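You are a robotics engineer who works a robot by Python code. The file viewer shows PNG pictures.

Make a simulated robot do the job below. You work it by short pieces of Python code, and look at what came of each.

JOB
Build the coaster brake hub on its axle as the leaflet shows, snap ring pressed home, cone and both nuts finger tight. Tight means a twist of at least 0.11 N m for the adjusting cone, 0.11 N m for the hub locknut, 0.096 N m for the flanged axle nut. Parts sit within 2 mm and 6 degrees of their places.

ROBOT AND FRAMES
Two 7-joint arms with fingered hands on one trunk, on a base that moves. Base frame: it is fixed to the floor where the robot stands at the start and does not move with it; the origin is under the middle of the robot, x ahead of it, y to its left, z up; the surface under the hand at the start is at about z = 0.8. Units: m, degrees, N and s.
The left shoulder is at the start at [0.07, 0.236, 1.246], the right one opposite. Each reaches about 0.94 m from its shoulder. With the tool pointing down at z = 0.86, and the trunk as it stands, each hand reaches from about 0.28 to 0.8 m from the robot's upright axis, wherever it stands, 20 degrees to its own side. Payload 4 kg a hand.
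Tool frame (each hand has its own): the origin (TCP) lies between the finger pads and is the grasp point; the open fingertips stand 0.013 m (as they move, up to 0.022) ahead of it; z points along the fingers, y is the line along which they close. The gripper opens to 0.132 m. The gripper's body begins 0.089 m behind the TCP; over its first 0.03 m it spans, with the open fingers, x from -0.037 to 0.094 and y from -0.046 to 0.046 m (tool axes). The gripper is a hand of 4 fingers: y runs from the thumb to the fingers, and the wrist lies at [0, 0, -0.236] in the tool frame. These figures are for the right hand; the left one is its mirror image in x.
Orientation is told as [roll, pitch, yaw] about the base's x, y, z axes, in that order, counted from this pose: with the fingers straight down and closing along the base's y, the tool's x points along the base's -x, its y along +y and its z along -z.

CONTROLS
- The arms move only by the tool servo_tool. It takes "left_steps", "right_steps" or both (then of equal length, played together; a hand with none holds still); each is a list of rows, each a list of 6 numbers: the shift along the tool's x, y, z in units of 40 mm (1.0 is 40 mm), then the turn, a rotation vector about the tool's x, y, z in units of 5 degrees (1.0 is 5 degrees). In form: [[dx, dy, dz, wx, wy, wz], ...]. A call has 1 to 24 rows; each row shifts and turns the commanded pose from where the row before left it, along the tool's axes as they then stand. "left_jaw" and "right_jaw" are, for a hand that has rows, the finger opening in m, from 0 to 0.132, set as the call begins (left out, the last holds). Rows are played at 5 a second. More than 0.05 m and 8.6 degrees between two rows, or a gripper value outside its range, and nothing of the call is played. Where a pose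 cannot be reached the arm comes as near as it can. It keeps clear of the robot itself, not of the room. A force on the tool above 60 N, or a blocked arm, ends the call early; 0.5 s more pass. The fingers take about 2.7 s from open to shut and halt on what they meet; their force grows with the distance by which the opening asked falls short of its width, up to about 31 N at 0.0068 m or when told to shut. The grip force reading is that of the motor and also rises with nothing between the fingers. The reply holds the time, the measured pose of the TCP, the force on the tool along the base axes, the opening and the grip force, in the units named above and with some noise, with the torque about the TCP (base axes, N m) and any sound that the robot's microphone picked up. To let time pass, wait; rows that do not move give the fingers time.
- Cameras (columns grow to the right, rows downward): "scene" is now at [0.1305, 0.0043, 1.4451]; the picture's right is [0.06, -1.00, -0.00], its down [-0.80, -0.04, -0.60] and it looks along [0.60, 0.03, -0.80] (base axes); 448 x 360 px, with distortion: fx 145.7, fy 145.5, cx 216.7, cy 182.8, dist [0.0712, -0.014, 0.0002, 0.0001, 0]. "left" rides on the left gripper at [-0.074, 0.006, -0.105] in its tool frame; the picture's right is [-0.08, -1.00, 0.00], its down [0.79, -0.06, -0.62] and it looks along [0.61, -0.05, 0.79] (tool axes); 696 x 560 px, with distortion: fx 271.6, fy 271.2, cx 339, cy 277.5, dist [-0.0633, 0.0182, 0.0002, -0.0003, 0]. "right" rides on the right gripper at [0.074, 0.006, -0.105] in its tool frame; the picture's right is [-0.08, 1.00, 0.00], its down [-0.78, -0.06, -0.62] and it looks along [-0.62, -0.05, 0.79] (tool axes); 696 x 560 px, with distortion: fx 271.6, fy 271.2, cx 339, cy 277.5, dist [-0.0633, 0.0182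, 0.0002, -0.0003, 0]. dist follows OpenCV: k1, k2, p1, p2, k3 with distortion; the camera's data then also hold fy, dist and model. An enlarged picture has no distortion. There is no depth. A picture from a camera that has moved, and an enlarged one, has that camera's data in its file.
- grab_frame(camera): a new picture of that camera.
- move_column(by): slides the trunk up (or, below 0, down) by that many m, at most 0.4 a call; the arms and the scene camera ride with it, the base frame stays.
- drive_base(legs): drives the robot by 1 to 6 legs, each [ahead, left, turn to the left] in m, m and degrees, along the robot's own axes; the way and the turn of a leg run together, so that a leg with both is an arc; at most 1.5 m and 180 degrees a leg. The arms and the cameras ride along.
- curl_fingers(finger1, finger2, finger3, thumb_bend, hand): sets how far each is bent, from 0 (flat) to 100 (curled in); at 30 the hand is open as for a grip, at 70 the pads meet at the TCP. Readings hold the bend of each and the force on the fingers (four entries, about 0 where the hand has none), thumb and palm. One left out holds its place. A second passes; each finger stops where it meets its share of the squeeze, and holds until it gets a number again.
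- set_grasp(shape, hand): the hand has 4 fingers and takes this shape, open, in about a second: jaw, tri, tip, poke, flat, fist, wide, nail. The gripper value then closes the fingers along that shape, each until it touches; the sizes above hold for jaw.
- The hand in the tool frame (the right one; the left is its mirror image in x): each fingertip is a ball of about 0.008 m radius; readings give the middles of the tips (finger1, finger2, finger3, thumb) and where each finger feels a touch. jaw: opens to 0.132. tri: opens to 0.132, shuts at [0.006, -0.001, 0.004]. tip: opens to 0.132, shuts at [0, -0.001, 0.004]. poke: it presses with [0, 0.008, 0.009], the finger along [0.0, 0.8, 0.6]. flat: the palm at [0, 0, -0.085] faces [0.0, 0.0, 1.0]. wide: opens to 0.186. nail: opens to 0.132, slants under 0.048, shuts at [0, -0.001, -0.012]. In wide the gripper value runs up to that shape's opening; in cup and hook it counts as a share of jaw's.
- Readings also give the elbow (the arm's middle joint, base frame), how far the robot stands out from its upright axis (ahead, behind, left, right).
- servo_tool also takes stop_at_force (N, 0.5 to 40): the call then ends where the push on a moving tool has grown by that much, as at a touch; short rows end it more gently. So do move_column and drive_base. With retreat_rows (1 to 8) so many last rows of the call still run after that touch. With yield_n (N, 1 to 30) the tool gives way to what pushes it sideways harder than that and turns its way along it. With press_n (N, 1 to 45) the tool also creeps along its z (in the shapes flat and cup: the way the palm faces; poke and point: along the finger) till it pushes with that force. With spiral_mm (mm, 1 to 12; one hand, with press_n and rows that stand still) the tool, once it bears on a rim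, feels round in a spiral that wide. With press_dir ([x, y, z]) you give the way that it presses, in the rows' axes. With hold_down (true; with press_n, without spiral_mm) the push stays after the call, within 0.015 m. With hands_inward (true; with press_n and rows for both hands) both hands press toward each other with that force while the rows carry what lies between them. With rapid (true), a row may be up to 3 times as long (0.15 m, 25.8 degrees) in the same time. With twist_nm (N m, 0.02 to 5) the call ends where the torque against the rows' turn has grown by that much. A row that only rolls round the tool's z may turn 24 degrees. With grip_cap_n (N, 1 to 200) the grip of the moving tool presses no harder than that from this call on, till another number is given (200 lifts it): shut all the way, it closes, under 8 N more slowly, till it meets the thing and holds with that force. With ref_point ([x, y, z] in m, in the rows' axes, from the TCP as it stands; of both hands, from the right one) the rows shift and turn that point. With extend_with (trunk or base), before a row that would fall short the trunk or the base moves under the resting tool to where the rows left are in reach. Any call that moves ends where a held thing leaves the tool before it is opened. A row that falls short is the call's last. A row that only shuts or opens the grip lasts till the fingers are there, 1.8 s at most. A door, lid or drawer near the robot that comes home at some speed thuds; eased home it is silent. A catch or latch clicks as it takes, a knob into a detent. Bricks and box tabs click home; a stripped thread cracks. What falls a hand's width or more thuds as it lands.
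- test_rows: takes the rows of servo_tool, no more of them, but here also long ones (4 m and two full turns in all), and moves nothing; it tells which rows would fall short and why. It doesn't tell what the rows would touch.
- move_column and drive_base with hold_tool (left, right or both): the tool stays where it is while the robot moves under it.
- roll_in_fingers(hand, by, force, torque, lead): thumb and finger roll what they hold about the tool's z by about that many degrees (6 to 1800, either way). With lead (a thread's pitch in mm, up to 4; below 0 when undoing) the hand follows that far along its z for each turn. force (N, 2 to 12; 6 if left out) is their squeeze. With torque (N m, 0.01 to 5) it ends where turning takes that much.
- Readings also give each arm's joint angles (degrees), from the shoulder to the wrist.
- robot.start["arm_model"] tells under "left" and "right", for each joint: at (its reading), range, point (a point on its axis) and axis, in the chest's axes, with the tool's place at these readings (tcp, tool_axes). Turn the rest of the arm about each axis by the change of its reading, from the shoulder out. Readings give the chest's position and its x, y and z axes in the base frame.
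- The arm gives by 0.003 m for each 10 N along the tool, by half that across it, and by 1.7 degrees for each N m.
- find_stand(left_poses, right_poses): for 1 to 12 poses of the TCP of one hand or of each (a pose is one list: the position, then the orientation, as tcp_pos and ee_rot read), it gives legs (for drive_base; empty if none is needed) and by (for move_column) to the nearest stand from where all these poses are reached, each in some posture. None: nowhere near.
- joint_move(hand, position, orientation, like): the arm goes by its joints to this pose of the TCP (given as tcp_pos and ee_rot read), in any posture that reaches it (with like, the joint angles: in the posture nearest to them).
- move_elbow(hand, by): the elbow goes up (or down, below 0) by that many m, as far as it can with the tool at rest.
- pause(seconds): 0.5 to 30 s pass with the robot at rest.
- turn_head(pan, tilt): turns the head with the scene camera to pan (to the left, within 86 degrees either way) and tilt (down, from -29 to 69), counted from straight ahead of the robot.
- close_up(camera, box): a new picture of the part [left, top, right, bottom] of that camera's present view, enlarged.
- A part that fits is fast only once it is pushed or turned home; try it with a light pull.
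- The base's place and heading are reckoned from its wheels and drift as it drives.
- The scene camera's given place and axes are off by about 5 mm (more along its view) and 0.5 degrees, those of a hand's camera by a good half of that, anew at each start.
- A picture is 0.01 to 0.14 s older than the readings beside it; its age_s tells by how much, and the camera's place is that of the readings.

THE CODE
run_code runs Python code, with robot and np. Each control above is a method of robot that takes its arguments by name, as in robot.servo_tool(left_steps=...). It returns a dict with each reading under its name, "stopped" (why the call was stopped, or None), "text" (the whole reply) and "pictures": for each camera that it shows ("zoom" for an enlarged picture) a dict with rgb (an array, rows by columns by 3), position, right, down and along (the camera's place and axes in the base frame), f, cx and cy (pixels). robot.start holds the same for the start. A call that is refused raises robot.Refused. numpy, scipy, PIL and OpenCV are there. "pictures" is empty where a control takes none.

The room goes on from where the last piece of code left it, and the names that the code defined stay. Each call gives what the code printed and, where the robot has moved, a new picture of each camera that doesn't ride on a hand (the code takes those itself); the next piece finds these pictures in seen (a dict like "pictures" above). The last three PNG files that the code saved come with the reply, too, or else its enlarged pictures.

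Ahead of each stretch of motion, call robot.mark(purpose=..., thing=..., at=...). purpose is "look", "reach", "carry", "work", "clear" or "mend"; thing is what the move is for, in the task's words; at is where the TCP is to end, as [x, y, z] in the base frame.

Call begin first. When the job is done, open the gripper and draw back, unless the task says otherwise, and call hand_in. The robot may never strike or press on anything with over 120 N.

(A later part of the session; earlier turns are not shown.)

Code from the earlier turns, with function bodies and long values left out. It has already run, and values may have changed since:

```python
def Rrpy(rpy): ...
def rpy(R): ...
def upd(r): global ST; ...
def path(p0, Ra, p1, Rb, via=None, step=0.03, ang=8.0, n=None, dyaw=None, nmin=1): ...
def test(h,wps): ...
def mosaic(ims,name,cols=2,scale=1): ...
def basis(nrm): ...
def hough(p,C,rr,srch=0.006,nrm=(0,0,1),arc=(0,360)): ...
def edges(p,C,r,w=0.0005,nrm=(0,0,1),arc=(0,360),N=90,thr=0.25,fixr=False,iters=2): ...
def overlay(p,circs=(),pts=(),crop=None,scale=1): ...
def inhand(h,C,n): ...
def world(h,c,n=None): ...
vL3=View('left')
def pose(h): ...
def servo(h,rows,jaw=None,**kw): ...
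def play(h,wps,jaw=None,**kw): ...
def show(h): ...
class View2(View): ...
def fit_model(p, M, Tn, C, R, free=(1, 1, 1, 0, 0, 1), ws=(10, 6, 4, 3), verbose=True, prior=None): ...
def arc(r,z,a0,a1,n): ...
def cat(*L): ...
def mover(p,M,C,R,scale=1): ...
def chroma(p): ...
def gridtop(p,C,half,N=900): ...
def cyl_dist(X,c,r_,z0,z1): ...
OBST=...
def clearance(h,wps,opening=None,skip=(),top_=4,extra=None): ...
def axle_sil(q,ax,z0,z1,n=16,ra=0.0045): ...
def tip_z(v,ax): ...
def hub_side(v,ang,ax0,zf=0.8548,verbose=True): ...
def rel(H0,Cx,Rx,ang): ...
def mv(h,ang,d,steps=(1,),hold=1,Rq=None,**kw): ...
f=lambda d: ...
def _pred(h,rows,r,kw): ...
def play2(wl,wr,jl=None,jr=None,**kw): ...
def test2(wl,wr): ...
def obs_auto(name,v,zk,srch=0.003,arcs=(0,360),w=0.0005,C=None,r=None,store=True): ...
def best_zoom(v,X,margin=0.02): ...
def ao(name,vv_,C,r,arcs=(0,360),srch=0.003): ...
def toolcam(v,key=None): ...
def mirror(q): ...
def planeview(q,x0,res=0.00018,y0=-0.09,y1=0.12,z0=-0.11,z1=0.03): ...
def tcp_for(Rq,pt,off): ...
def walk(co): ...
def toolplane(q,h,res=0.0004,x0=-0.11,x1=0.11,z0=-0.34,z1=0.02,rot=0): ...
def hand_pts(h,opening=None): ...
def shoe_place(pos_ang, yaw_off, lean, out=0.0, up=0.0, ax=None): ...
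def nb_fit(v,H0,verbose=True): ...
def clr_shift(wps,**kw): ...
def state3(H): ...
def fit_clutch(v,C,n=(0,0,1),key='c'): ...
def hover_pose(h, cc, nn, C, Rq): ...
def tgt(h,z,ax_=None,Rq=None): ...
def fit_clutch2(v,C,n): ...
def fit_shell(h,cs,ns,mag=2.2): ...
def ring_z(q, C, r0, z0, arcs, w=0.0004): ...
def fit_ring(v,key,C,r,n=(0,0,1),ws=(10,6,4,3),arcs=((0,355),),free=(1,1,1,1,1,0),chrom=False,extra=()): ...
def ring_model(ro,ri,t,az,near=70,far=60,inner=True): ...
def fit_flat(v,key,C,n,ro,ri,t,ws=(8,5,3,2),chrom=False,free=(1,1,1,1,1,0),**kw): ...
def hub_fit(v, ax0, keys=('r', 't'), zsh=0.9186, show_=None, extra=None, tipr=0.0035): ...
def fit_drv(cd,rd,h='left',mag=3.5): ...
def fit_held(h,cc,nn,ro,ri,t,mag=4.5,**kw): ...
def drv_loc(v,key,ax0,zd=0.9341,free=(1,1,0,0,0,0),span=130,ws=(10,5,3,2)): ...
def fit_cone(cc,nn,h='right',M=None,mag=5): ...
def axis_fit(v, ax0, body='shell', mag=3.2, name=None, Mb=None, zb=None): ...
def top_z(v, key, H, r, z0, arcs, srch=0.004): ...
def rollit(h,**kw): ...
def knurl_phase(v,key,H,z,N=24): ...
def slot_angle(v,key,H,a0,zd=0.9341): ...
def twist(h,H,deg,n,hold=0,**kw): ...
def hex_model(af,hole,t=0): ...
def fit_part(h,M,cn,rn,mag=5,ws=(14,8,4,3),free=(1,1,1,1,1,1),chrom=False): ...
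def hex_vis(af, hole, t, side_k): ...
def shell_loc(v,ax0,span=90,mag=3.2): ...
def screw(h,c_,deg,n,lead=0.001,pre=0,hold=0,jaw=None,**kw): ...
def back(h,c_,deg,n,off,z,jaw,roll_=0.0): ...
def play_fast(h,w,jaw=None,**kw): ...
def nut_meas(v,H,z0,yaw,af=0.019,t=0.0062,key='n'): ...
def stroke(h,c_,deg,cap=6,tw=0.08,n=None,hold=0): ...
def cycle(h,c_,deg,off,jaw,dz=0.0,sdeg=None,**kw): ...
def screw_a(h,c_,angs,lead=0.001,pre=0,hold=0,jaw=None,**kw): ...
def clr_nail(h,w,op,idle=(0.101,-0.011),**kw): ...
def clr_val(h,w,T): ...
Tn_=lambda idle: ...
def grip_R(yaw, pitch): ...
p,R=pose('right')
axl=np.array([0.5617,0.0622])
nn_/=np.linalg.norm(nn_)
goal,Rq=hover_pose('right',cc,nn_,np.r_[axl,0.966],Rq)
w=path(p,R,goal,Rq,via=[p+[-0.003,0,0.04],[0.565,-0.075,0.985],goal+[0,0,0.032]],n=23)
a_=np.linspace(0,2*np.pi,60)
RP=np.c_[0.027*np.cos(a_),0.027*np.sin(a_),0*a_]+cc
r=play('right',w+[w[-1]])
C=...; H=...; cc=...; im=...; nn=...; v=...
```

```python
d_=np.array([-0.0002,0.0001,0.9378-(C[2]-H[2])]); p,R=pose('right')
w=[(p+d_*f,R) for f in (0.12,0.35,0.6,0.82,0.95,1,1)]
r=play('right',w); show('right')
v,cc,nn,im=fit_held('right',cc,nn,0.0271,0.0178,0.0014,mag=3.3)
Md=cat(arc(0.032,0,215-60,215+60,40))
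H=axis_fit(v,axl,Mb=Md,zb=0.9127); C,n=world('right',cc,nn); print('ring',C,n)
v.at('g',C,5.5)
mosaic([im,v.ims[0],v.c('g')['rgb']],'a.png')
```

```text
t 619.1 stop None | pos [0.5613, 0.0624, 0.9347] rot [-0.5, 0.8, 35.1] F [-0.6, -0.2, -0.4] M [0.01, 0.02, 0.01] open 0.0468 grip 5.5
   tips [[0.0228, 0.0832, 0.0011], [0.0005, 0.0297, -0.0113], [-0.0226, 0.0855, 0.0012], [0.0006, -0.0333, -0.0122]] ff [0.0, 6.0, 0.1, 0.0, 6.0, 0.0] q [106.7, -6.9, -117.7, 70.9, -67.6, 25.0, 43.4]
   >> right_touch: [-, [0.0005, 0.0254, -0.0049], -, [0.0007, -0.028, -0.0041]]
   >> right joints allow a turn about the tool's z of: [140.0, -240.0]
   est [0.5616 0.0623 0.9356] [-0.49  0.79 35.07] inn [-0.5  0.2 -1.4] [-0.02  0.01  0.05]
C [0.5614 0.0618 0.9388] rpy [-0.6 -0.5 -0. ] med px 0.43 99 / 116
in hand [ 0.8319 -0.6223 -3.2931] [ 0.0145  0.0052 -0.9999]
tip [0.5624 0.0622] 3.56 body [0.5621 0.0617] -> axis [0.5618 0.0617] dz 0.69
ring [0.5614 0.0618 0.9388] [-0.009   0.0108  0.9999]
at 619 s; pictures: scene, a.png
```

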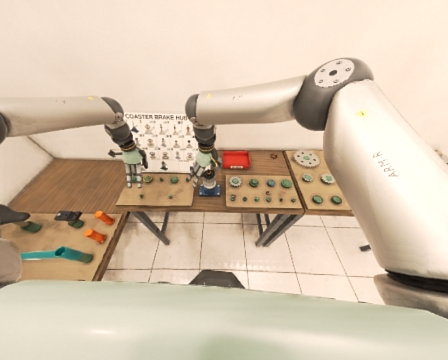

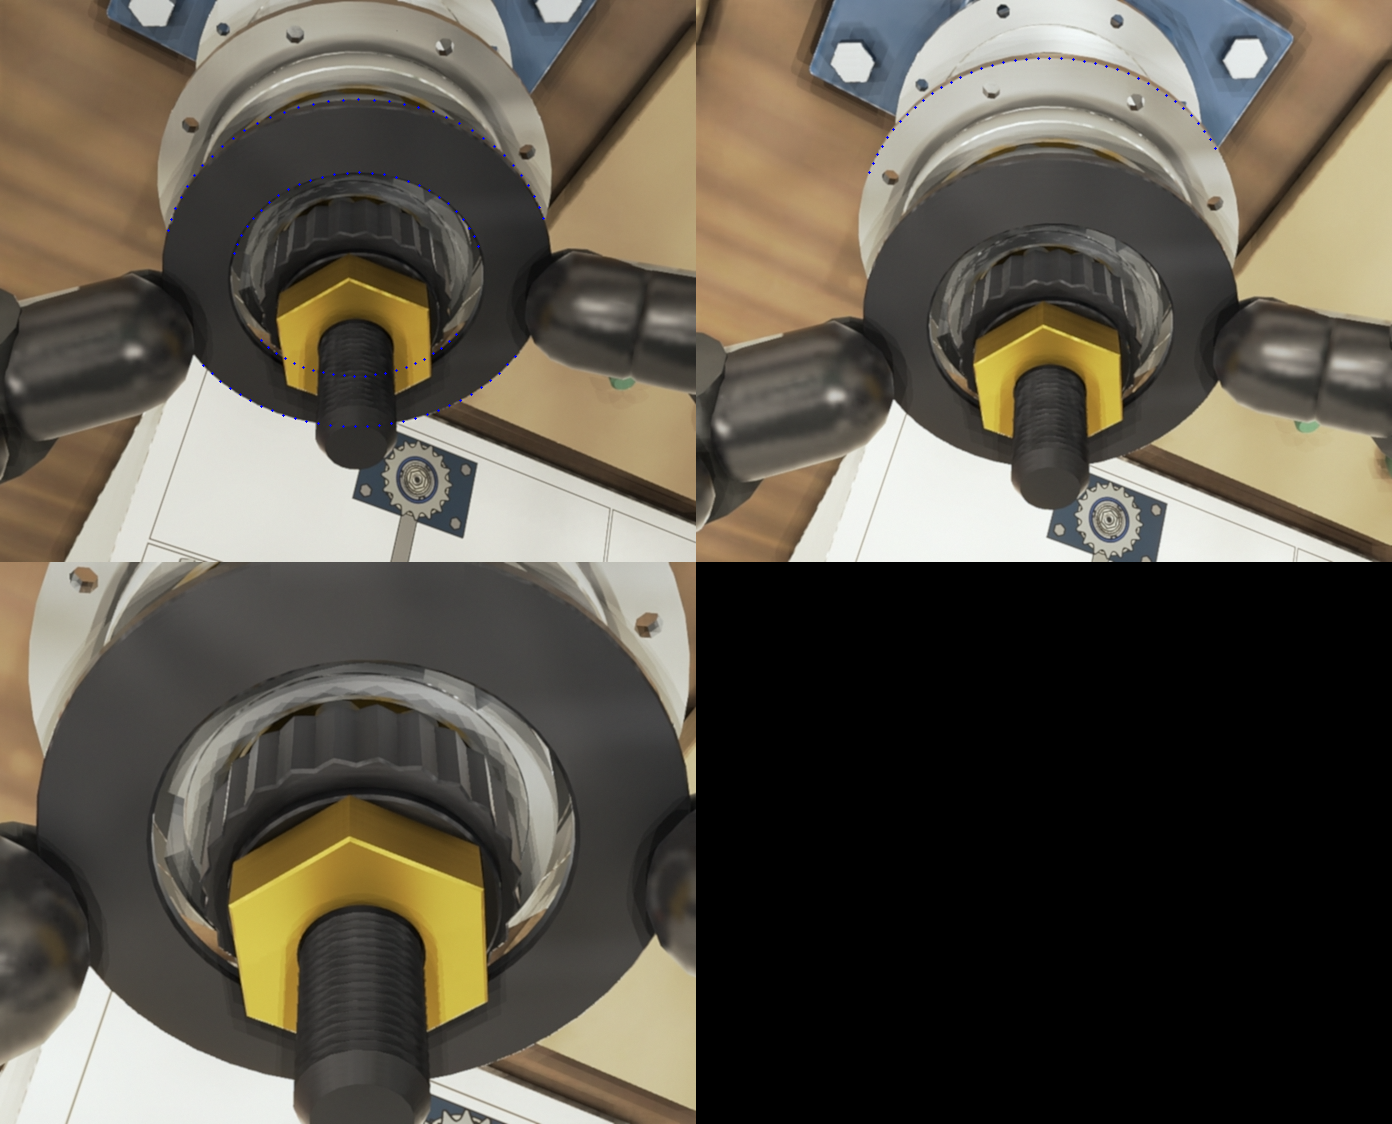

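```python
p,R=pose('right'); w=[(p+[0.0005,0.0001,-dz],R) for dz in (0.0008,0.002,0.0032,0.0045,0.006,0.0075)]
r=play('right',w,stop_at_force=2.5); show('right')
v,cc,nn,im=fit_held('right',cc,nn,0.0271,0.0178,0.0014,mag=3.3); C,n=world('right',cc,nn)
v.at('g',C,5.5); mosaic([im,v.c('g')['rgb']],'a.png')
```

```text
t 620.6 stop None | pos [0.5621, 0.0637, 0.9268] rot [-0.5, 0.8, 35.1] F [-0.2, -0.2, -0.2] M [-0.02, -0.01, 0.01] open 0.0468 grip 5.4
   tips [[0.0228, 0.0832, 0.0011], [0.0005, 0.0297, -0.0113], [-0.0226, 0.0855, 0.0012], [0.0006, -0.0333, -0.0122]] ff [0.0, 6.1, 0.0, 0.1, 6.3, 0.0] q [105.9, -7.1, -118.0, 70.4, -67.3, 24.6, 43.3]
   >> right_touch: [-, [0.0009, 0.0263, -0.0035], -, [0.0005, -0.0262, -0.0043]]
   >> right joints allow a turn about the tool's z of: [140.0, -240.0]
   est [0.5622 0.063  0.9277] [-0.5   0.77 35.09] inn [-0.1  0.9 -1.2] [-0.02  0.03  0.02]
C [0.562  0.0623 0.931 ] rpy [-0.7 -0.6  0. ] med px 0.58 94 / 116
in hand [ 0.7153 -0.6098 -3.2476] [ 0.0147  0.0067 -0.9999]
at 621 s; pictures: scene, a.png
```

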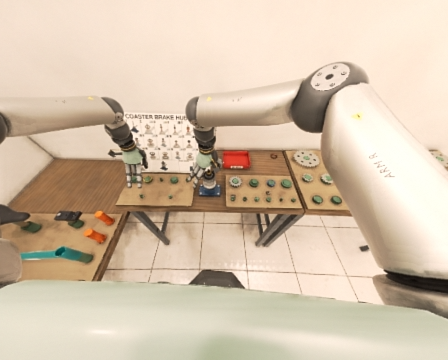

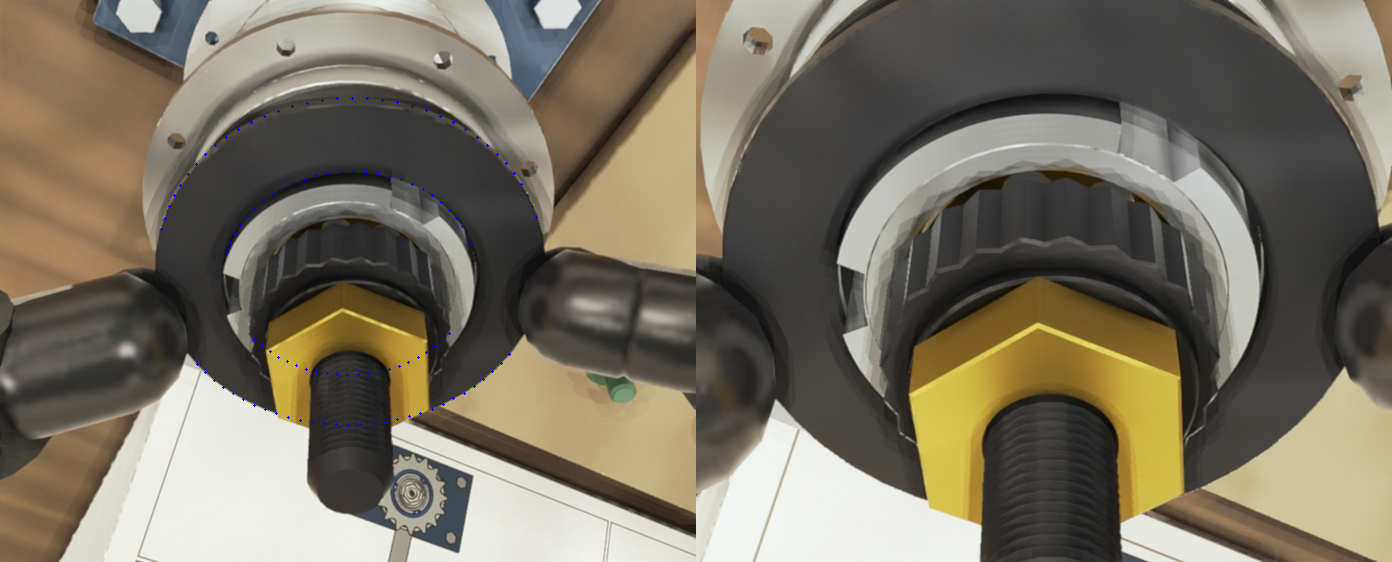

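```python
p,R=pose('right'); w=[(p+[0,0,-dz],R) for dz in (0.0015,0.003,0.0045,0.0057,0.0064)]
r=play('right',w,stop_at_force=2.5); show('right')
robot.mark(purpose='clear',thing='dust cap',at=[0.562,0.063,0.95])
p,R=pose('right'); r=play('right',[(p,R),(p+[0,0,0.003],R),(p+[0,0,0.012],R),(p+[0,0,0.025],R)],0.064); show('right')
v=View2('right'); H=axis_fit(v,axl,Mb=Md,zb=0.9127)
v.at('d',np.r_[H[:2],0.9235],3.6); C,n,im=fit_flat(v,'d',np.r_[H[:2],0.9235+H[2]],[0,0,1],0.0271,0.0178,0.0014,inner=False); print(C-[0,0,H[2]],n)
mosaic([im,v.ims[0]],'a.png')
```

```text
t 622.0 stop None | pos [0.5628, 0.0641, 0.9195] rot [-0.5, 0.8, 35.1] F [0.3, 0.5, -0.5] M [0.03, -0.01, 0.02] open 0.0468 grip 4.6
   tips [[0.0228, 0.0832, 0.0011], [0.0005, 0.0297, -0.0113], [-0.0226, 0.0855, 0.0012], [0.0006, -0.0333, -0.0122]] ff [0.0, 6.3, 0.0, 0.0, 6.4, 0.1] q [105.2, -7.2, -118.3, 70.2, -66.9, 24.1, 43.3]
   >> right_touch: [-, [0.0009, 0.0266, -0.003], -, [0.0011, -0.0262, -0.0035]]
   >> right joints allow a turn about the tool's z of: [140.0, -240.0]
   est [0.5623 0.0634 0.921 ] [-0.51  0.78 35.1 ] inn [ 0.6  0.9 -1.8] [-0.    0.03  0.  ]
t 624.0 stop None | pos [0.5619, 0.0624, 0.9459] rot [-0.5, 0.6, 35.2] F [-0.1, -1.1, 0.3] M [0.02, -0.02, -0.04] open 0.0638 grip 0.1
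   tips [[0.0232, 0.1026, -0.0119], [-0.0003, 0.0401, 0.0001], [-0.0237, 0.1017, -0.0122], [-0.0008, -0.0422, -0.002]] ff [0.1, 0.1, 0.0, 0.0, 0.0, 0.0] q [107.6, -6.6, -116.8, 71.0, -68.7, 25.6, 43.0]
   >> right joints allow a turn about the tool's z of: [130.0, -240.0]
   est [0.5622 0.0632 0.946 ] [-0.51  0.72 35.13] inn [-0.4 -1.  -0.1] [ 0.12 -0.14  0.1 ]
tip [0.5622 0.0621] 3.51 body [0.562  0.0617] -> axis [0.5618 0.0617] dz 0.55
C [0.5615 0.0608 0.9248] rpy [2.3 2.2 0. ] med px 0.52 57 / 66
[0.5615 0.0608 0.9243] [ 0.0381 -0.0405  0.9985]
at 624 s; pictures: scene, a.png
```

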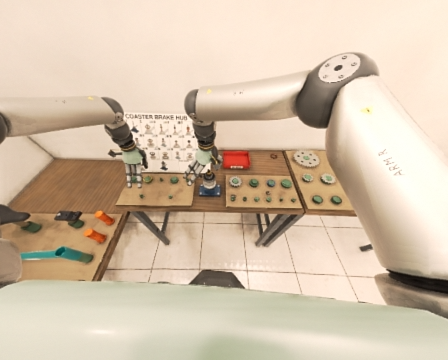

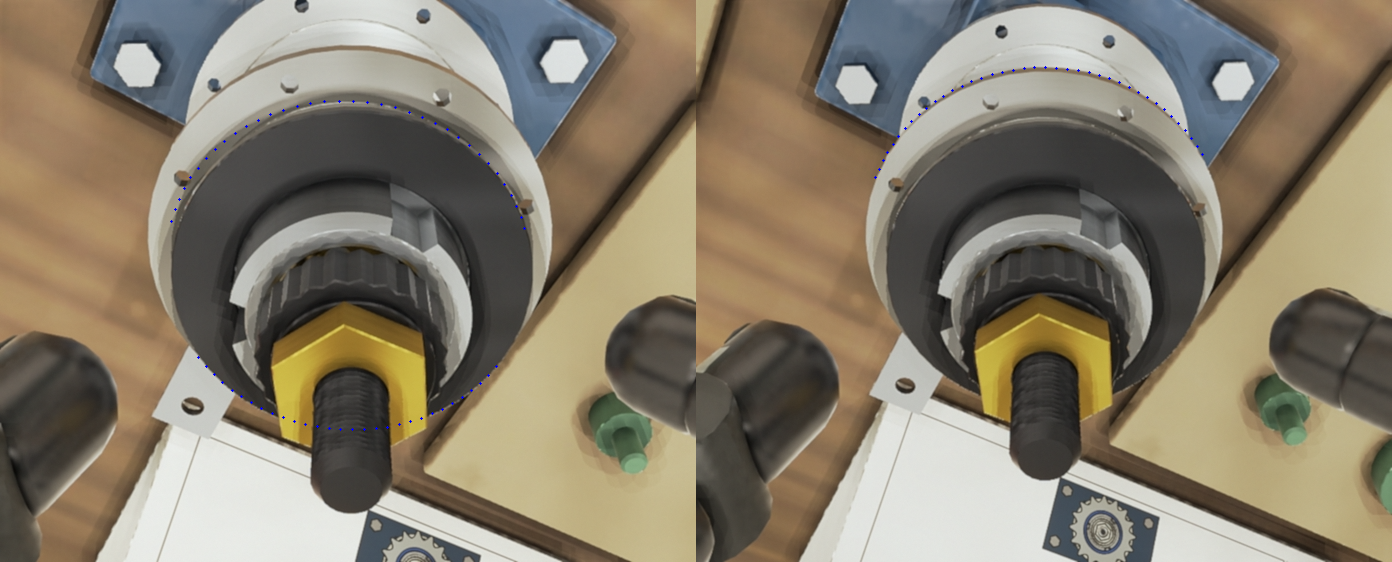

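```python
v.at('d',np.r_[H[:2],0.925],4.5)
top_z(v,'d',H,0.027,0.9235,[(215-70,215-25)]); top_z(v,'d',H,0.027,0.9235,[(215+25,215+70)]); top_z(v,'d',H,0.0179,0.9235,[(215-20,215+50)])
print('slot',slot_angle(v,'d',H,181))
vDust=v; HD=H.copy()
OBST['hubdust']=('c',np.array([0.5616,0.0613]),0.027,0.92,0.9237)
vl=View2('left'); SP=np.array([0.604,0.399,0.8225]); vl.at('s',SP,6); q=vl.c('s')
C,r_=hough(q,SP,(0.020,0.022),srch=0.003); e=edges(q,C,r_,w=0.0004); print(e['C'],e['r'])
C,r_=hough(q,e['C'],(0.017,0.0185),srch=0.001); e2=edges(q,C,r_,w=0.0003); print(e2['C'],e2['r'])
mosaic([overlay(q,[(e['C'],e['r'])]),vL3.z['spacer']],'a.png')
```

```text
z candidates [(0.92395, 7.61), (0.92215, 5.41), (0.9227, 5.4)]
z candidates [(0.92475, 5.67), (0.9255, 5.54), (0.9235, 5.27)]
z candidates [(0.92715, 4.23), (0.92465, 3.53), (0.9224, 3.33)]
slot 180.0
[0.6039 0.3981 0.8225] 0.02087533845104643
[0.6037 0.3982 0.8225] 0.017638360948974068
at 624 s; pictures: a.png
```

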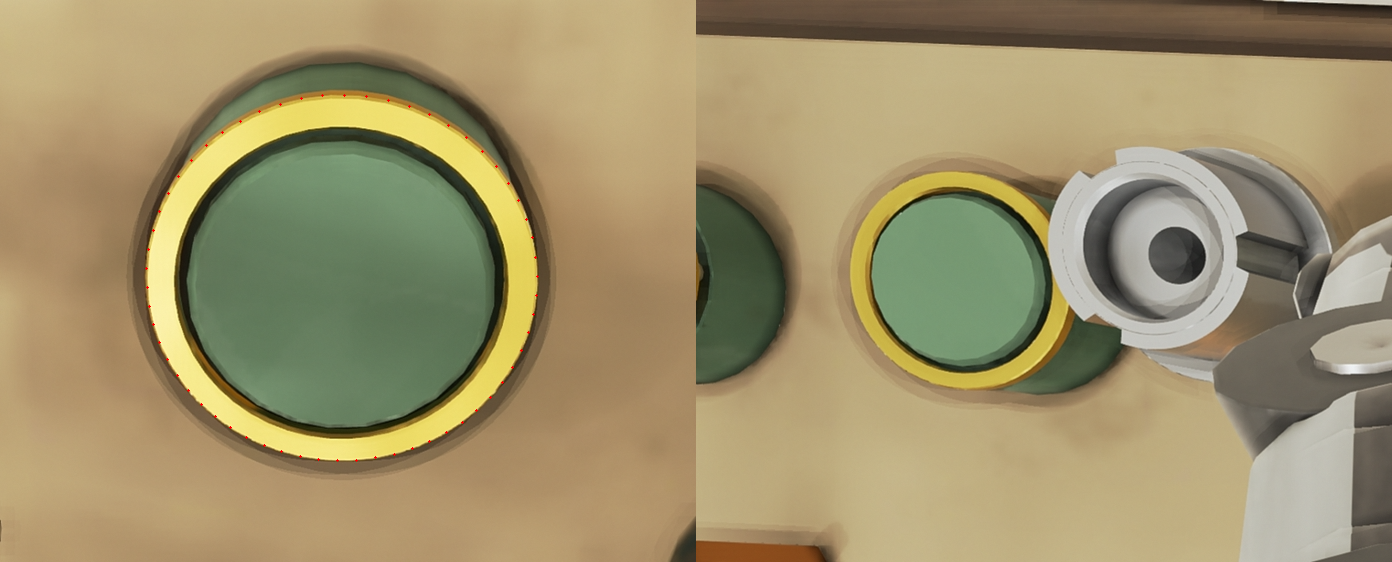

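```python
vDust.at('sp',[0.6123,-0.071,0.828],5); q=vDust.c('sp')
mosaic([gridtop(q,np.array([0.6123,-0.071,0.828]),0.045,N=690),q['rgb']],'a.png')
```

```text
at 624 s; pictures: a.png
```

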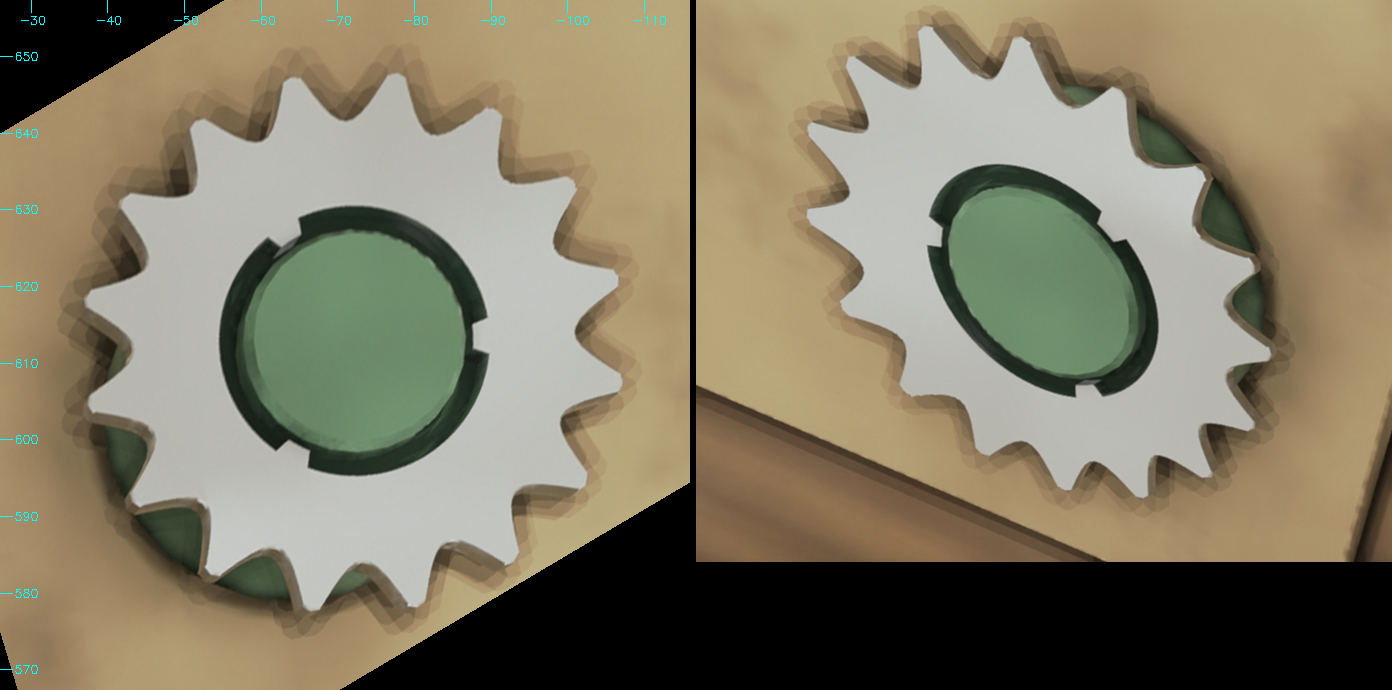

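```python
robot.mark(purpose='reach',thing='spacer ring',at=[0.6038,0.3982,0.8176])
upd(robot.set_grasp(shape='nail',hand='left')); upd(robot.set_grasp(shape='tip',hand='right'))
SK=np.array([0.6128,-0.0718,0.8275]); Rs_=Rrpy([1.2,0,-20.8])
p,R=pose('right'); hvR=tcp_for(Rs_,SK+[0,0,0.04],[0,-0.001,0.004])
wr=path(p,R,hvR,Rs_,via=[p+[0,0,0.05],[0.60,-0.04,0.99],hvR+[0,0,0.06]],n=16)
print('right'); clearance('right',wr,0.074,top_=5); clearance('right',[(hvR-[0,0,0.04],Rs_)],0.074,skip=('sprocket',),top_=5)
SP=np.array([0.6038,0.3982,0.8223]); Rl=Rrpy([0.5,0,92])
p,R=pose('left'); gL=tcp_for(Rl,SP,[0,-0.0007,-0.0047]); hvL=gL+[0,0,0.016]
wl=path(p,R,hvL,Rl,n=16)
print('left'); clr_nail('left',wl+[(gL,Rl)],0.039,skip=('spacer',),top_=5); clr_nail('left',[(gL,Rl)],0.035,idle=(0.084,0.001),skip=('spacer',),top_=5)
test2(wl,wr)
```

```text
right
clear: [('axle', np.float64(10.7), 4, 'ftip'), ('hubshell', np.float64(16.3), 12, 'idletip'), ('hubdust', np.float64(17.4), 11, 'idletip'), ('hubnut', np.float64(18.1), 10, 'idletip'), ('hubcone', np.float64(18.3), 10, 'idletip')]
clear: [('matR', np.float64(8.8), 0, 'ttip'), ('arm', np.float64(12.0), 0, 'idletip'), ('table', np.float64(16.8), 0, 'ttip'), ('shell', np.float64(23.6), 0, 'thumb'), ('shellpin', np.float64(23.8), 0, 'thumb')]
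left
clear: [('st1', np.float64(4.9), 16, 'idletip'), ('matL', np.float64(10.9), 16, 'ttip'), ('table', np.float64(18.9), 16, 'ttip'), ('leaflet', np.float64(20.6), 16, 'thumb'), ('retA', np.float64(46.9), 16, 'ttip')]
clear: [('matL', np.float64(1.3), 0, 'idletip'), ('table', np.float64(9.3), 0, 'idletip'), ('st1', np.float64(13.1), 0, 'idletip'), ('leaflet', np.float64(22.3), 0, 'thumb'), ('retA', np.float64(46.2), 0, 'ttip')]
    ['every row is in reach']
at 626 s; pictures: scene
```

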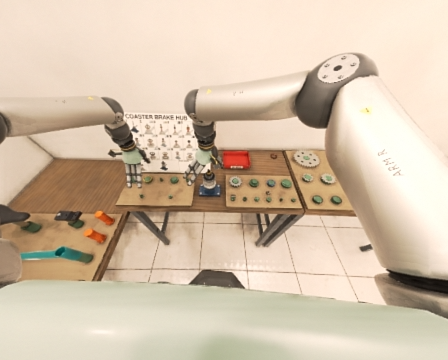

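```python
r=play2(wl,wr,0.039,0.074); show('left'); show('right')
vl=View2('left'); vl.at('s',SP,4.5); C,n,im=fit_flat(vl,'s',SP,[0,0,1],0.02085,0.0176,0.0023,free=(1,1,1,0,0,0),chrom=False)
print('in hand',inhand('left',C,n))
vSp=View2('right'); vSp.at('sp',SK,3.6)
mosaic([im,vSp.c('sp')],'a.png')
```

```text
t 629.4 stop None | pos [0.6024, 0.3987, 0.8334] rot [0.6, -0.1, 91.8] F [0.6, 0.3, 0.3] M [0.07, 0.0, 0.01] open 0.0385 grip 0.0
   tips [[-0.0238, 0.1021, -0.0122], [0.0008, 0.0269, -0.0099], [0.0233, 0.0989, -0.008], [-0.0004, -0.0305, -0.012]] ff [0.1, 0.1, 0.1, 0.1, 0.0, 0.0] q [96.6, 42.7, -124.1, 70.5, -63.6, 14.1, -58.5]
   >> left joints allow a turn about the tool's z of: [120.0, -240.0]
   >> right joints allow a turn about the tool's z of: [100.0, -270.0]
   est [0.6029 0.3983 0.8335] [ 0.53 -0.03 91.93] inn [-0.7  0.5 -0.2] [ 0.1  0.1 -0.2]
t 629.4 stop None | pos [0.6137, -0.0721, 0.8699] rot [1.1, 0.4, -20.6] F [0.3, -0.1, 0.8] M [0.0, 0.03, -0.04] open 0.0752 grip 0.1
   tips [[0.0231, 0.1012, -0.011], [-0.0005, 0.044, 0.0048], [-0.0227, 0.1009, -0.0108], [-0.0003, -0.048, 0.0041]] ff [0.1, 0.0, 0.1, 0.1, 0.1, 0.0] q [97.1, 10.7, -116.5, 71.2, -66.9, 14.8, 82.6]
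   >> left joints allow a turn about the tool's z of: [120.0, -240.0]
   >> right joints allow a turn about the tool's z of: [100.0, -270.0]
   est [ 0.6136 -0.0718  0.8703] [  1.12   0.32 -20.64] inn [ 0.6 -1.2 -1.6] [0.05 0.41 0.2 ]
C [0.6036 0.3985 0.8226] rpy [0. 0. 0.] med px 0.74 107 / 116
in hand (array([ 0.    , -0.0006,  0.0111]), array([-0.0012,  0.0096, -1.    ]))
at 629 s; pictures: scene, a.png
```

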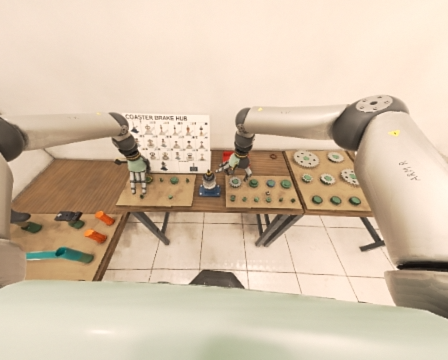

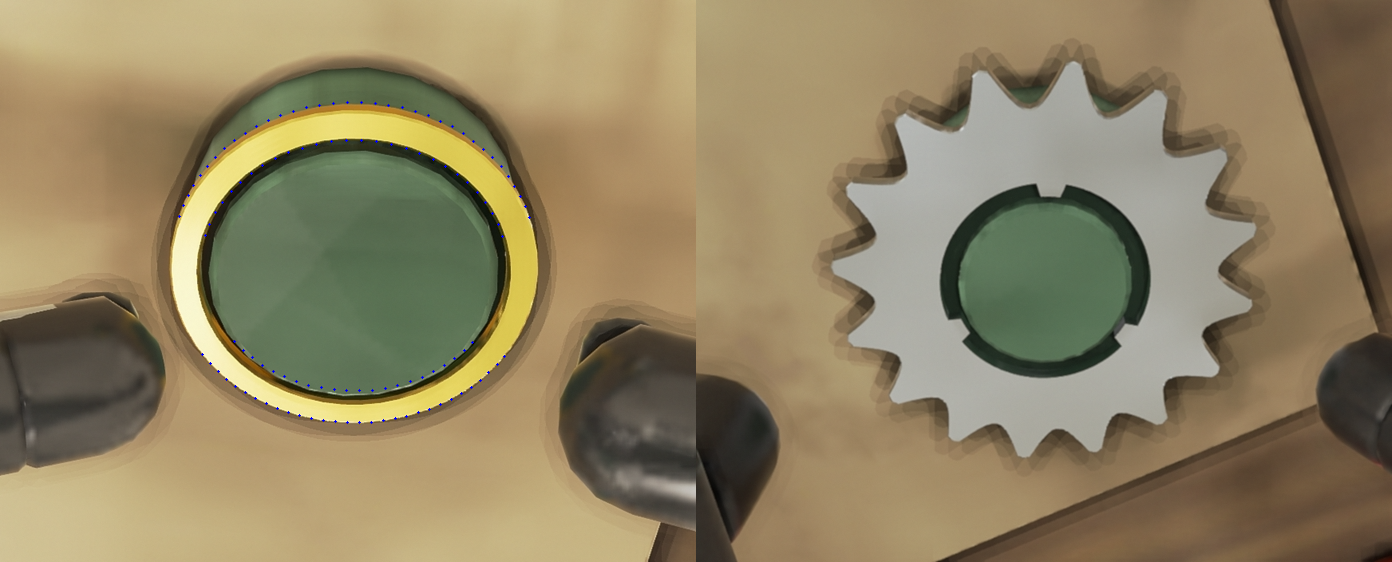

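```python
d_=np.array([0,0.0001,0.0157]); r=servo('left',[np.r_[d_*f/0.04,0,0,0] for f in (0.28,0.3,0.22,0.12,0.08)]+[np.zeros(6)],stop_at_force=2.5); show('left')
def fit_ringA(v,key,C,n,ro,ri,t,free=(1,1,1,1,1,0),ws=(10,6,4,3,2),chrom=False,far=55):
    # outer silhouette (near: lower edge, far: upper edge) and the near inner edge
    q=v.c(key); a,b,n=basis(n); Rm=np.stack([a,np.cross(n,a),n],1); d=Rm.T@(q['position']-C); az=np.degrees(np.arctan2(d[1],d[0]))
    M=cat(arc(ro,-t,az-70,az+70,36),arc(ro,0,az+180-far,az+180+far,30),arc(ri,0,az-80,az+80,32))
    Cc,Rc=fit_model(chroma(q) if chrom else q,*M,C,Rm,free=free,ws=ws); return Cc,Rc[:,2],mover(q,M[0],Cc,Rc)
vl=View2('left'); vl.at('s',C,4.2); C,n,im=fit_ringA(vl,'s',C,[0,0,1],0.02085,0.0176,0.002,free=(1,1,1,0,0,0))
print('in hand',inhand('left',C,n)); mosaic([im,vl.full],'a.png')
```

```text
t 630.7 stop None | pos [0.602, 0.3975, 0.8176] rot [0.6, -0.1, 91.8] F [-0.2, -0.1, -0.5] M [0.03, 0.01, 0.01] open 0.0385 grip 0.0
   tips [[-0.0238, 0.1021, -0.0122], [0.0008, 0.0269, -0.0099], [0.0233, 0.0989, -0.008], [-0.0004, -0.0305, -0.012]] ff [0.0, 0.0, 0.0, 0.1, 0.0, 0.0] q [94.7, 42.1, -124.1, 69.4, -62.1, 13.7, -58.5]
   >> left joints allow a turn about the tool's z of: [120.0, -240.0]
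   est [0.6027 0.3983 0.8179] [ 0.56 -0.08 91.9 ] inn [-0.9 -1.  -0.4] [ 0.03  0.05 -0.14]
C [0.6039 0.3992 0.8227] rpy [0. 0. 0.] med px 0.55 98 / 98
in hand (array([-0.0009, -0.0011, -0.0048]), array([-0.0014,  0.0099, -0.9999]))
at 631 s; pictures: scene, a.png
```

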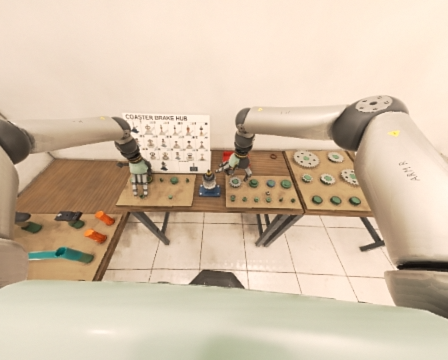

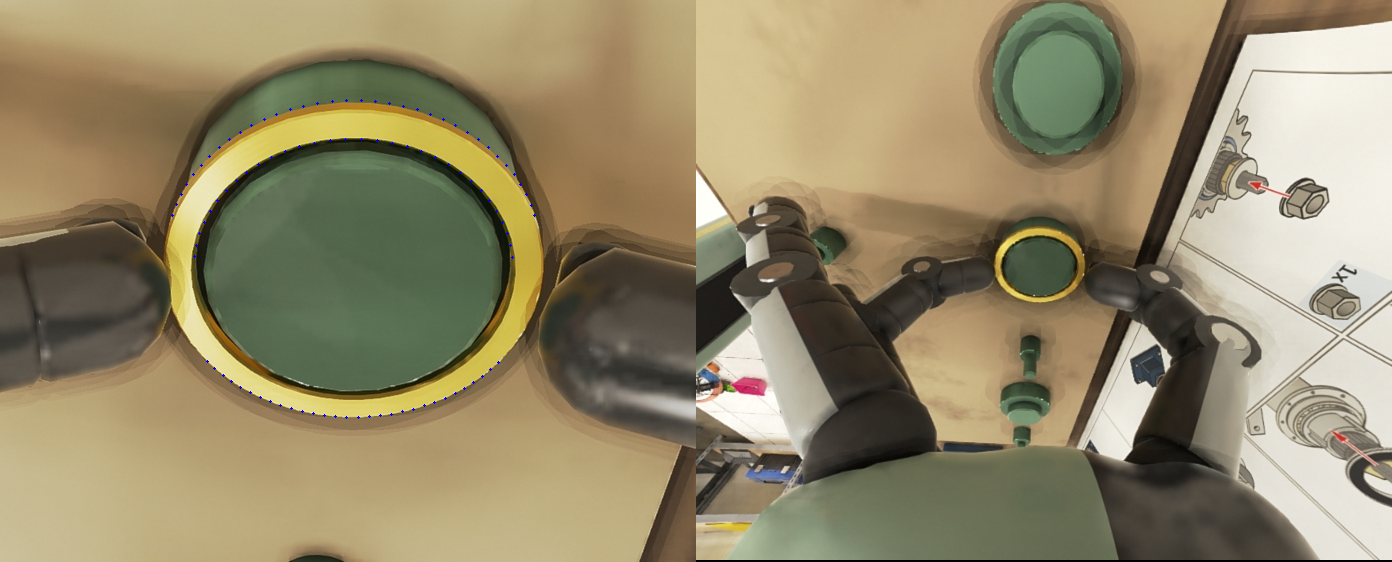

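```python
r=servo('left',[np.zeros(6)]*3,0.029,grip_cap_n=5); show('left')
def held_ring(h,cc,nn,ro,ri,t,mag=4.2,**kw):
    v=View2(h); v.at('r',world(h,cc),mag); C,n,im=fit_ringA(v,'r',*world(h,cc,nn),ro,ri,t,**kw); cc,nn=inhand(h,C,n); print('in hand',cc*1000,nn); return v,cc,nn,im
cc,nn=inhand('left',C,n); vl,cc,nn,im=held_ring('left',cc,nn,0.02085,0.0176,0.002); mosaic([im,vl.full],'a.png')
```

```text
t 632.0 stop None | pos [0.6019, 0.3976, 0.8178] rot [0.6, -0.1, 91.8] F [-0.5, 0.4, 0.7] M [0.03, 0.0, 0.02] open 0.0335 grip 4.9
   tips [[-0.0231, 0.0913, -0.0039], [0.0001, 0.0243, -0.011], [0.0227, 0.0931, -0.0042], [0.0011, -0.0272, -0.0124]] ff [0.1, 3.9, 0.0, 0.1, 6.8, 0.0] q [94.7, 42.1, -124.1, 69.4, -62.2, 13.7, -58.5]
   >> left_touch: [-, [-0.0007, 0.019, -0.004], -, [0.0001, -0.0222, -0.0049]]
   >> left joints allow a turn about the tool's z of: [120.0, -240.0]
   est [0.6028 0.3983 0.818 ] [ 0.57 -0.08 91.92] inn [-0.9 -0.7 -0.2] [ 0.02  0.03 -0.12]
C [0.6048 0.399  0.8224] rpy [-0.1 -0.4  0. ] med px 0.57 97 / 98
in hand [-0.6349 -2.025  -4.4206] [-0.0039  0.0175 -0.9998]
at 632 s; pictures: scene, a.png
```

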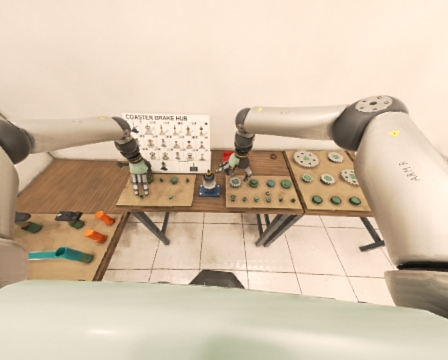

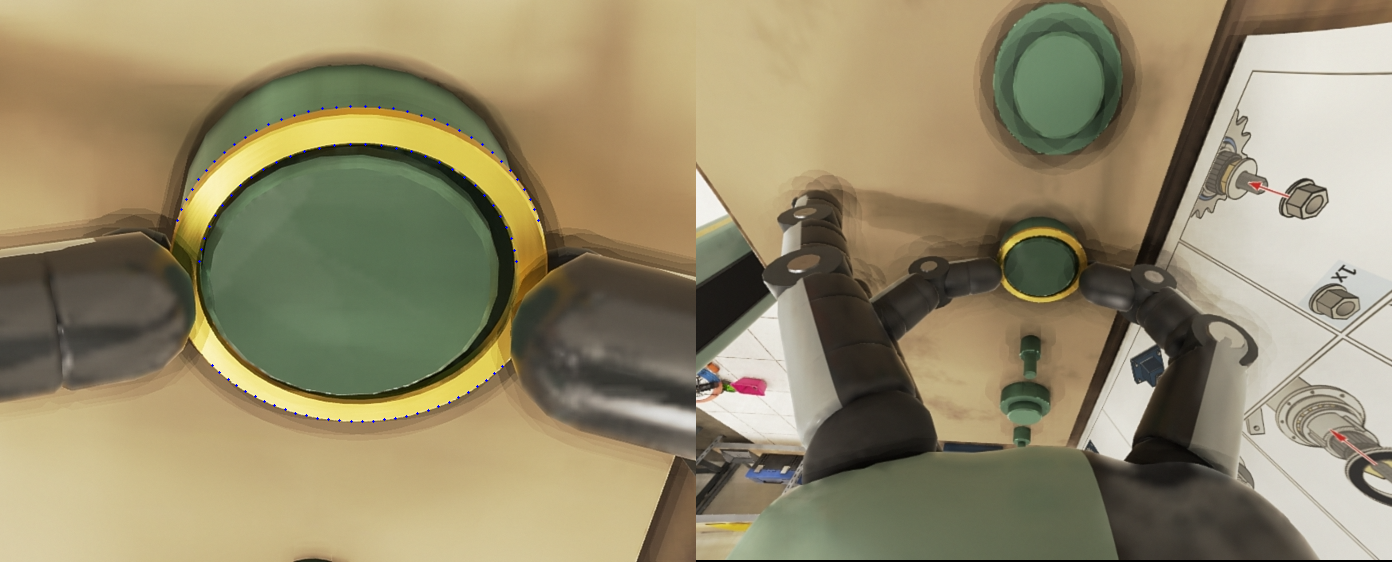

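```python
robot.mark(purpose='carry',thing='spacer ring',at=[0.5616,0.063,0.927])
p,R=pose('left'); w=[(p+[0,0,dz],R) for dz in (0.0015,0.004,0.008,0.014,0.021)]
r=play('left',w); show('left')
vl,cc,nn,im=held_ring('left',cc,nn,0.02085,0.0176,0.002); mosaic([im,vl.full],'a.png')
p,R=pose('left'); Rq=Rrpy([0.5,0,75])
goal,Rq=hover_pose('left',cc,nn*0.6+np.array([0,0,-0.4]),np.r_[axl,0.966],Rq); print(goal,rpy(Rq))
w=path(p,R,goal,Rq,via=[p+[-0.003,0,0.045],[0.572,0.17,0.988],goal+[0,0,0.032]],n=23)
clearance('left',w,None); test('left',w)
print(np.array([q_ for q_,_ in w])[-7:])
```

```text
t 633.5 stop None | pos [0.6021, 0.3989, 0.8387] rot [0.5, -0.1, 91.8] F [0.1, 1.0, 0.6] M [0.03, 0.03, 0.02] open 0.0332 grip 5.5
   tips [[-0.0225, 0.0814, 0.0013], [0.0001, 0.0243, -0.011], [0.0227, 0.0834, 0.0017], [0.0011, -0.0272, -0.0124]] ff [0.0, 4.3, 0.0, 0.0, 7.2, 0.0] q [97.0, 43.0, -123.6, 71.0, -64.4, 13.9, -58.5]
   >> left_touch: [-, [-0.0011, 0.0202, -0.0037], -, [-0.0004, -0.022, -0.0039]]
   >> left joints allow a turn about the tool's z of: [120.0, -240.0]
   est [0.6026 0.3984 0.8389] [ 0.54 -0.09 91.88] inn [-0.7  0.6 -0.3] [ 0.02 -0.07 -0.12]
C [0.6049 0.3988 0.8431] rpy [-0.4 -0.4  0. ] med px 0.42 98 / 98
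in hand [-0.3781 -2.1167 -3.9179] [-0.0088  0.0158 -0.9998]
[0.5595 0.0624 0.9621] [ 0.5419 -0.3021 74.9999]
clear: [('axle', np.float64(11.1), 22, 'ttip'), ('hubnut', np.float64(16.8), 22, 'ttip'), ('st1', np.float64(17.6), 0, 'idletip'), ('hubcone', np.float64(21.6), 22, 'ttip')]
every row is in reach
left fingertips at the last pose, as now bent (base frame): [[0.485, 0.106, 0.961], [0.535, 0.069, 0.973], [0.472, 0.062, 0.961], [0.584, 0.056, 0.974]]
[[0.5679 0.1348 0.9895]
 [0.5658 0.1162 0.9911]
 [0.5637 0.0985 0.9914]
 [0.5618 0.0821 0.9906]
 [0.5602 0.0683 0.9858]
 [0.5596 0.0626 0.9739]
 [0.5595 0.0624 0.9621]]
at 634 s; pictures: scene, a.png
```

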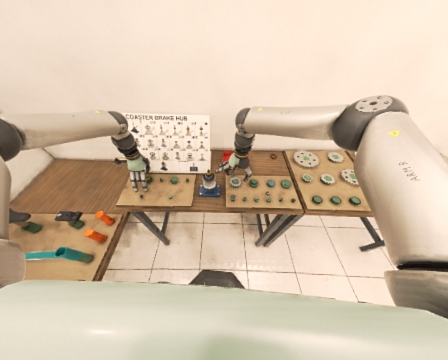

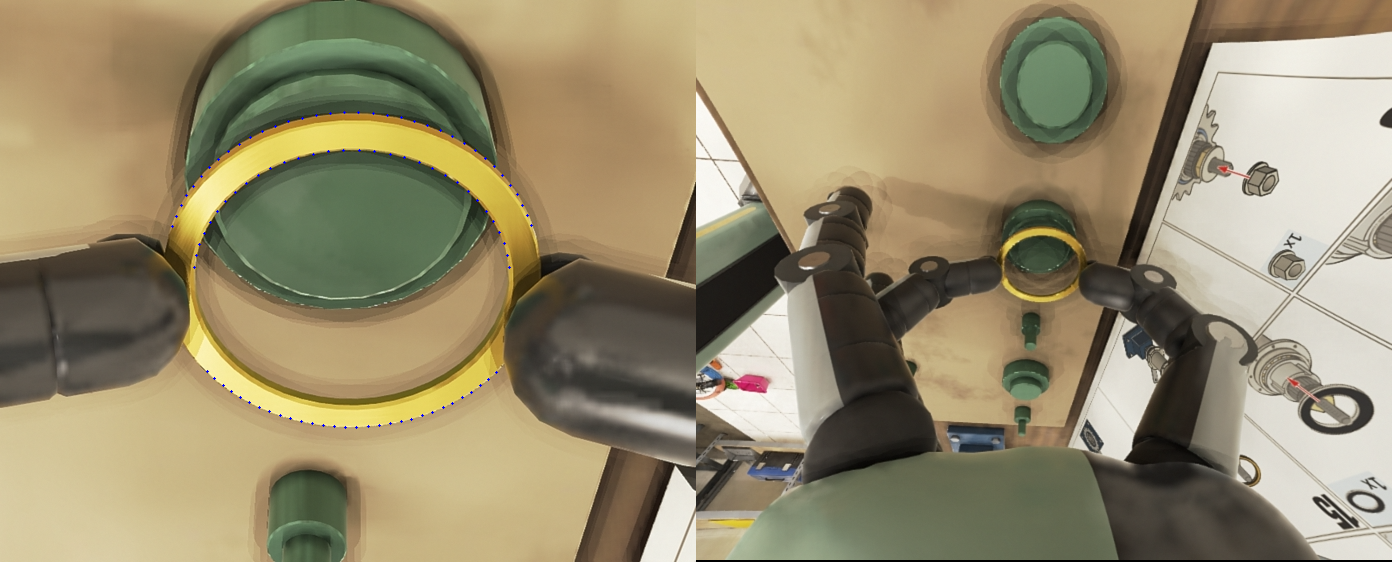

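```python
r=play('left',w+[w[-1]]); show('left')
if not r['stopped']:
    vl,cc,nn,im=held_ring('left',cc,nn,0.02085,0.0176,0.002,chrom=True)
    Ml=cat(arc(0.032,0,75-60,75+60,40))
    H=axis_fit(vl,axl,Mb=Ml,zb=0.9127); C,n=world('left',cc,nn); print('ring',C,n)
    mosaic([im,vl.ims[0]],'a.png')
```

```text
t 639.4 stop None | pos [0.559, 0.0627, 0.9631] rot [0.7, -0.1, 74.7] F [0.3, 0.4, 0.0] M [-0.01, -0.02, -0.03] open 0.0331 grip 5.2
   tips [[-0.0225, 0.0814, 0.0013], [0.0001, 0.0243, -0.011], [0.0226, 0.0823, 0.001], [0.0011, -0.0272, -0.0124]] ff [0.0, 4.2, 0.1, 0.0, 8.0, 0.1] q [111.7, 13.0, -117.8, 89.0, -68.1, 21.8, -30.3]
   >> left_touch: [-, [-0.0009, 0.019, -0.0037], -, [0.0002, -0.0221, -0.0038]]
   >> left joints allow a turn about the tool's z of: [160.0, -210.0]
   est [0.5591 0.0626 0.9629] [ 0.67 -0.14 74.76] inn [-0.5  0.3  1. ] [-0.15  0.21 -0.3 ]
C [0.5617 0.062  0.9663] rpy [-0.7  0.4 -0. ] med px 0.49 98 / 98
in hand [-0.3198 -2.2616 -3.7352] [-0.0158  0.0079 -0.9998]
tip [0.5624 0.0617] 3.51 body [0.5625 0.062 ] -> axis [0.5625 0.0621] dz 0.53
ring [0.5617 0.062  0.9663] [0.0071 0.0119 0.9999]
at 639 s; pictures: scene, a.png
```

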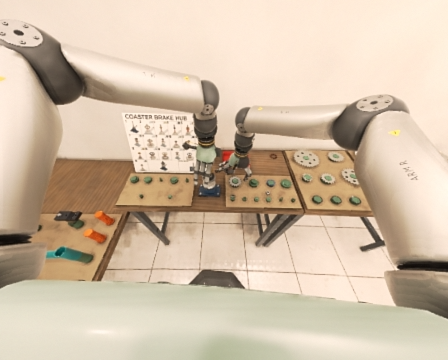

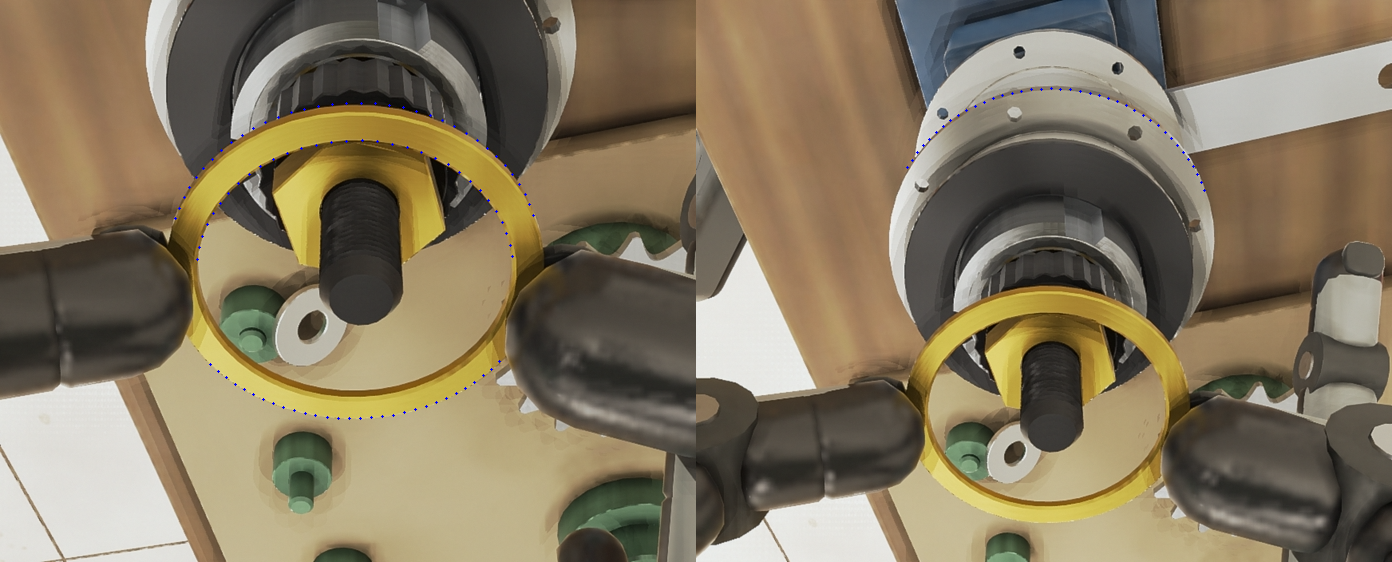

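```python
vl.at('aw',[0.527,-0.059,0.817],7); vAwL=vl
d_=np.r_[H[:2]-C[:2],0.9383-(C[2]-H[2])]; p,R=pose('left')
w=[(p+d_*np.array([min(1,f*2),min(1,f*2),f]),R) for f in (0.12,0.35,0.6,0.82,0.95,1,1)]
r=play('left',w); show('left')
vl,cc,nn,im=held_ring('left',cc,nn,0.02085,0.0176,0.002,chrom=True,far=45)
H=axis_fit(vl,axl,Mb=Ml,zb=0.9127); C,n=world('left',cc,nn); print('ring',C,n)
mosaic([im,vl.ims[0]],'a.png')
```

```text
t 641.0 stop None | pos [0.5591, 0.0624, 0.9351] rot [0.7, -0.2, 74.6] F [0.3, -0.4, -0.5] M [-0.01, -0.03, 0.0] open 0.0331 grip 5.1
   tips [[-0.0225, 0.0814, 0.0013], [0.0001, 0.0243, -0.011], [0.0226, 0.0823, 0.001], [0.0011, -0.0272, -0.0124]] ff [0.0, 4.2, 0.0, 0.1, 8.2, 0.0] q [109.7, 12.2, -120.0, 88.6, -65.2, 20.1, -29.7]
   >> left_touch: [-, [-0.0014, 0.0191, -0.0039], -, [-0.0004, -0.0222, -0.0044]]
   >> left joints allow a turn about the tool's z of: [150.0, -210.0]
   est [0.5598 0.0624 0.9351] [ 0.68 -0.16 74.7 ] inn [-1.1 -0.  -0. ] [ 0.07  0.02 -0.15]
C [0.5623 0.0627 0.9398] rpy [0.6 0.3 0. ] med px 0.5 85 / 98
in hand [-0.8315 -2.1986 -4.6644] [ 0.0055  0.0046 -1.    ]
tip [0.5625 0.0614] 3.53 body [0.5629 0.0622] -> axis [0.5628 0.0626] dz 1.13
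ring [0.5623 0.0627 0.9398] [ 0.0051 -0.0096  0.9999]
at 641 s; pictures: scene, a.png
```

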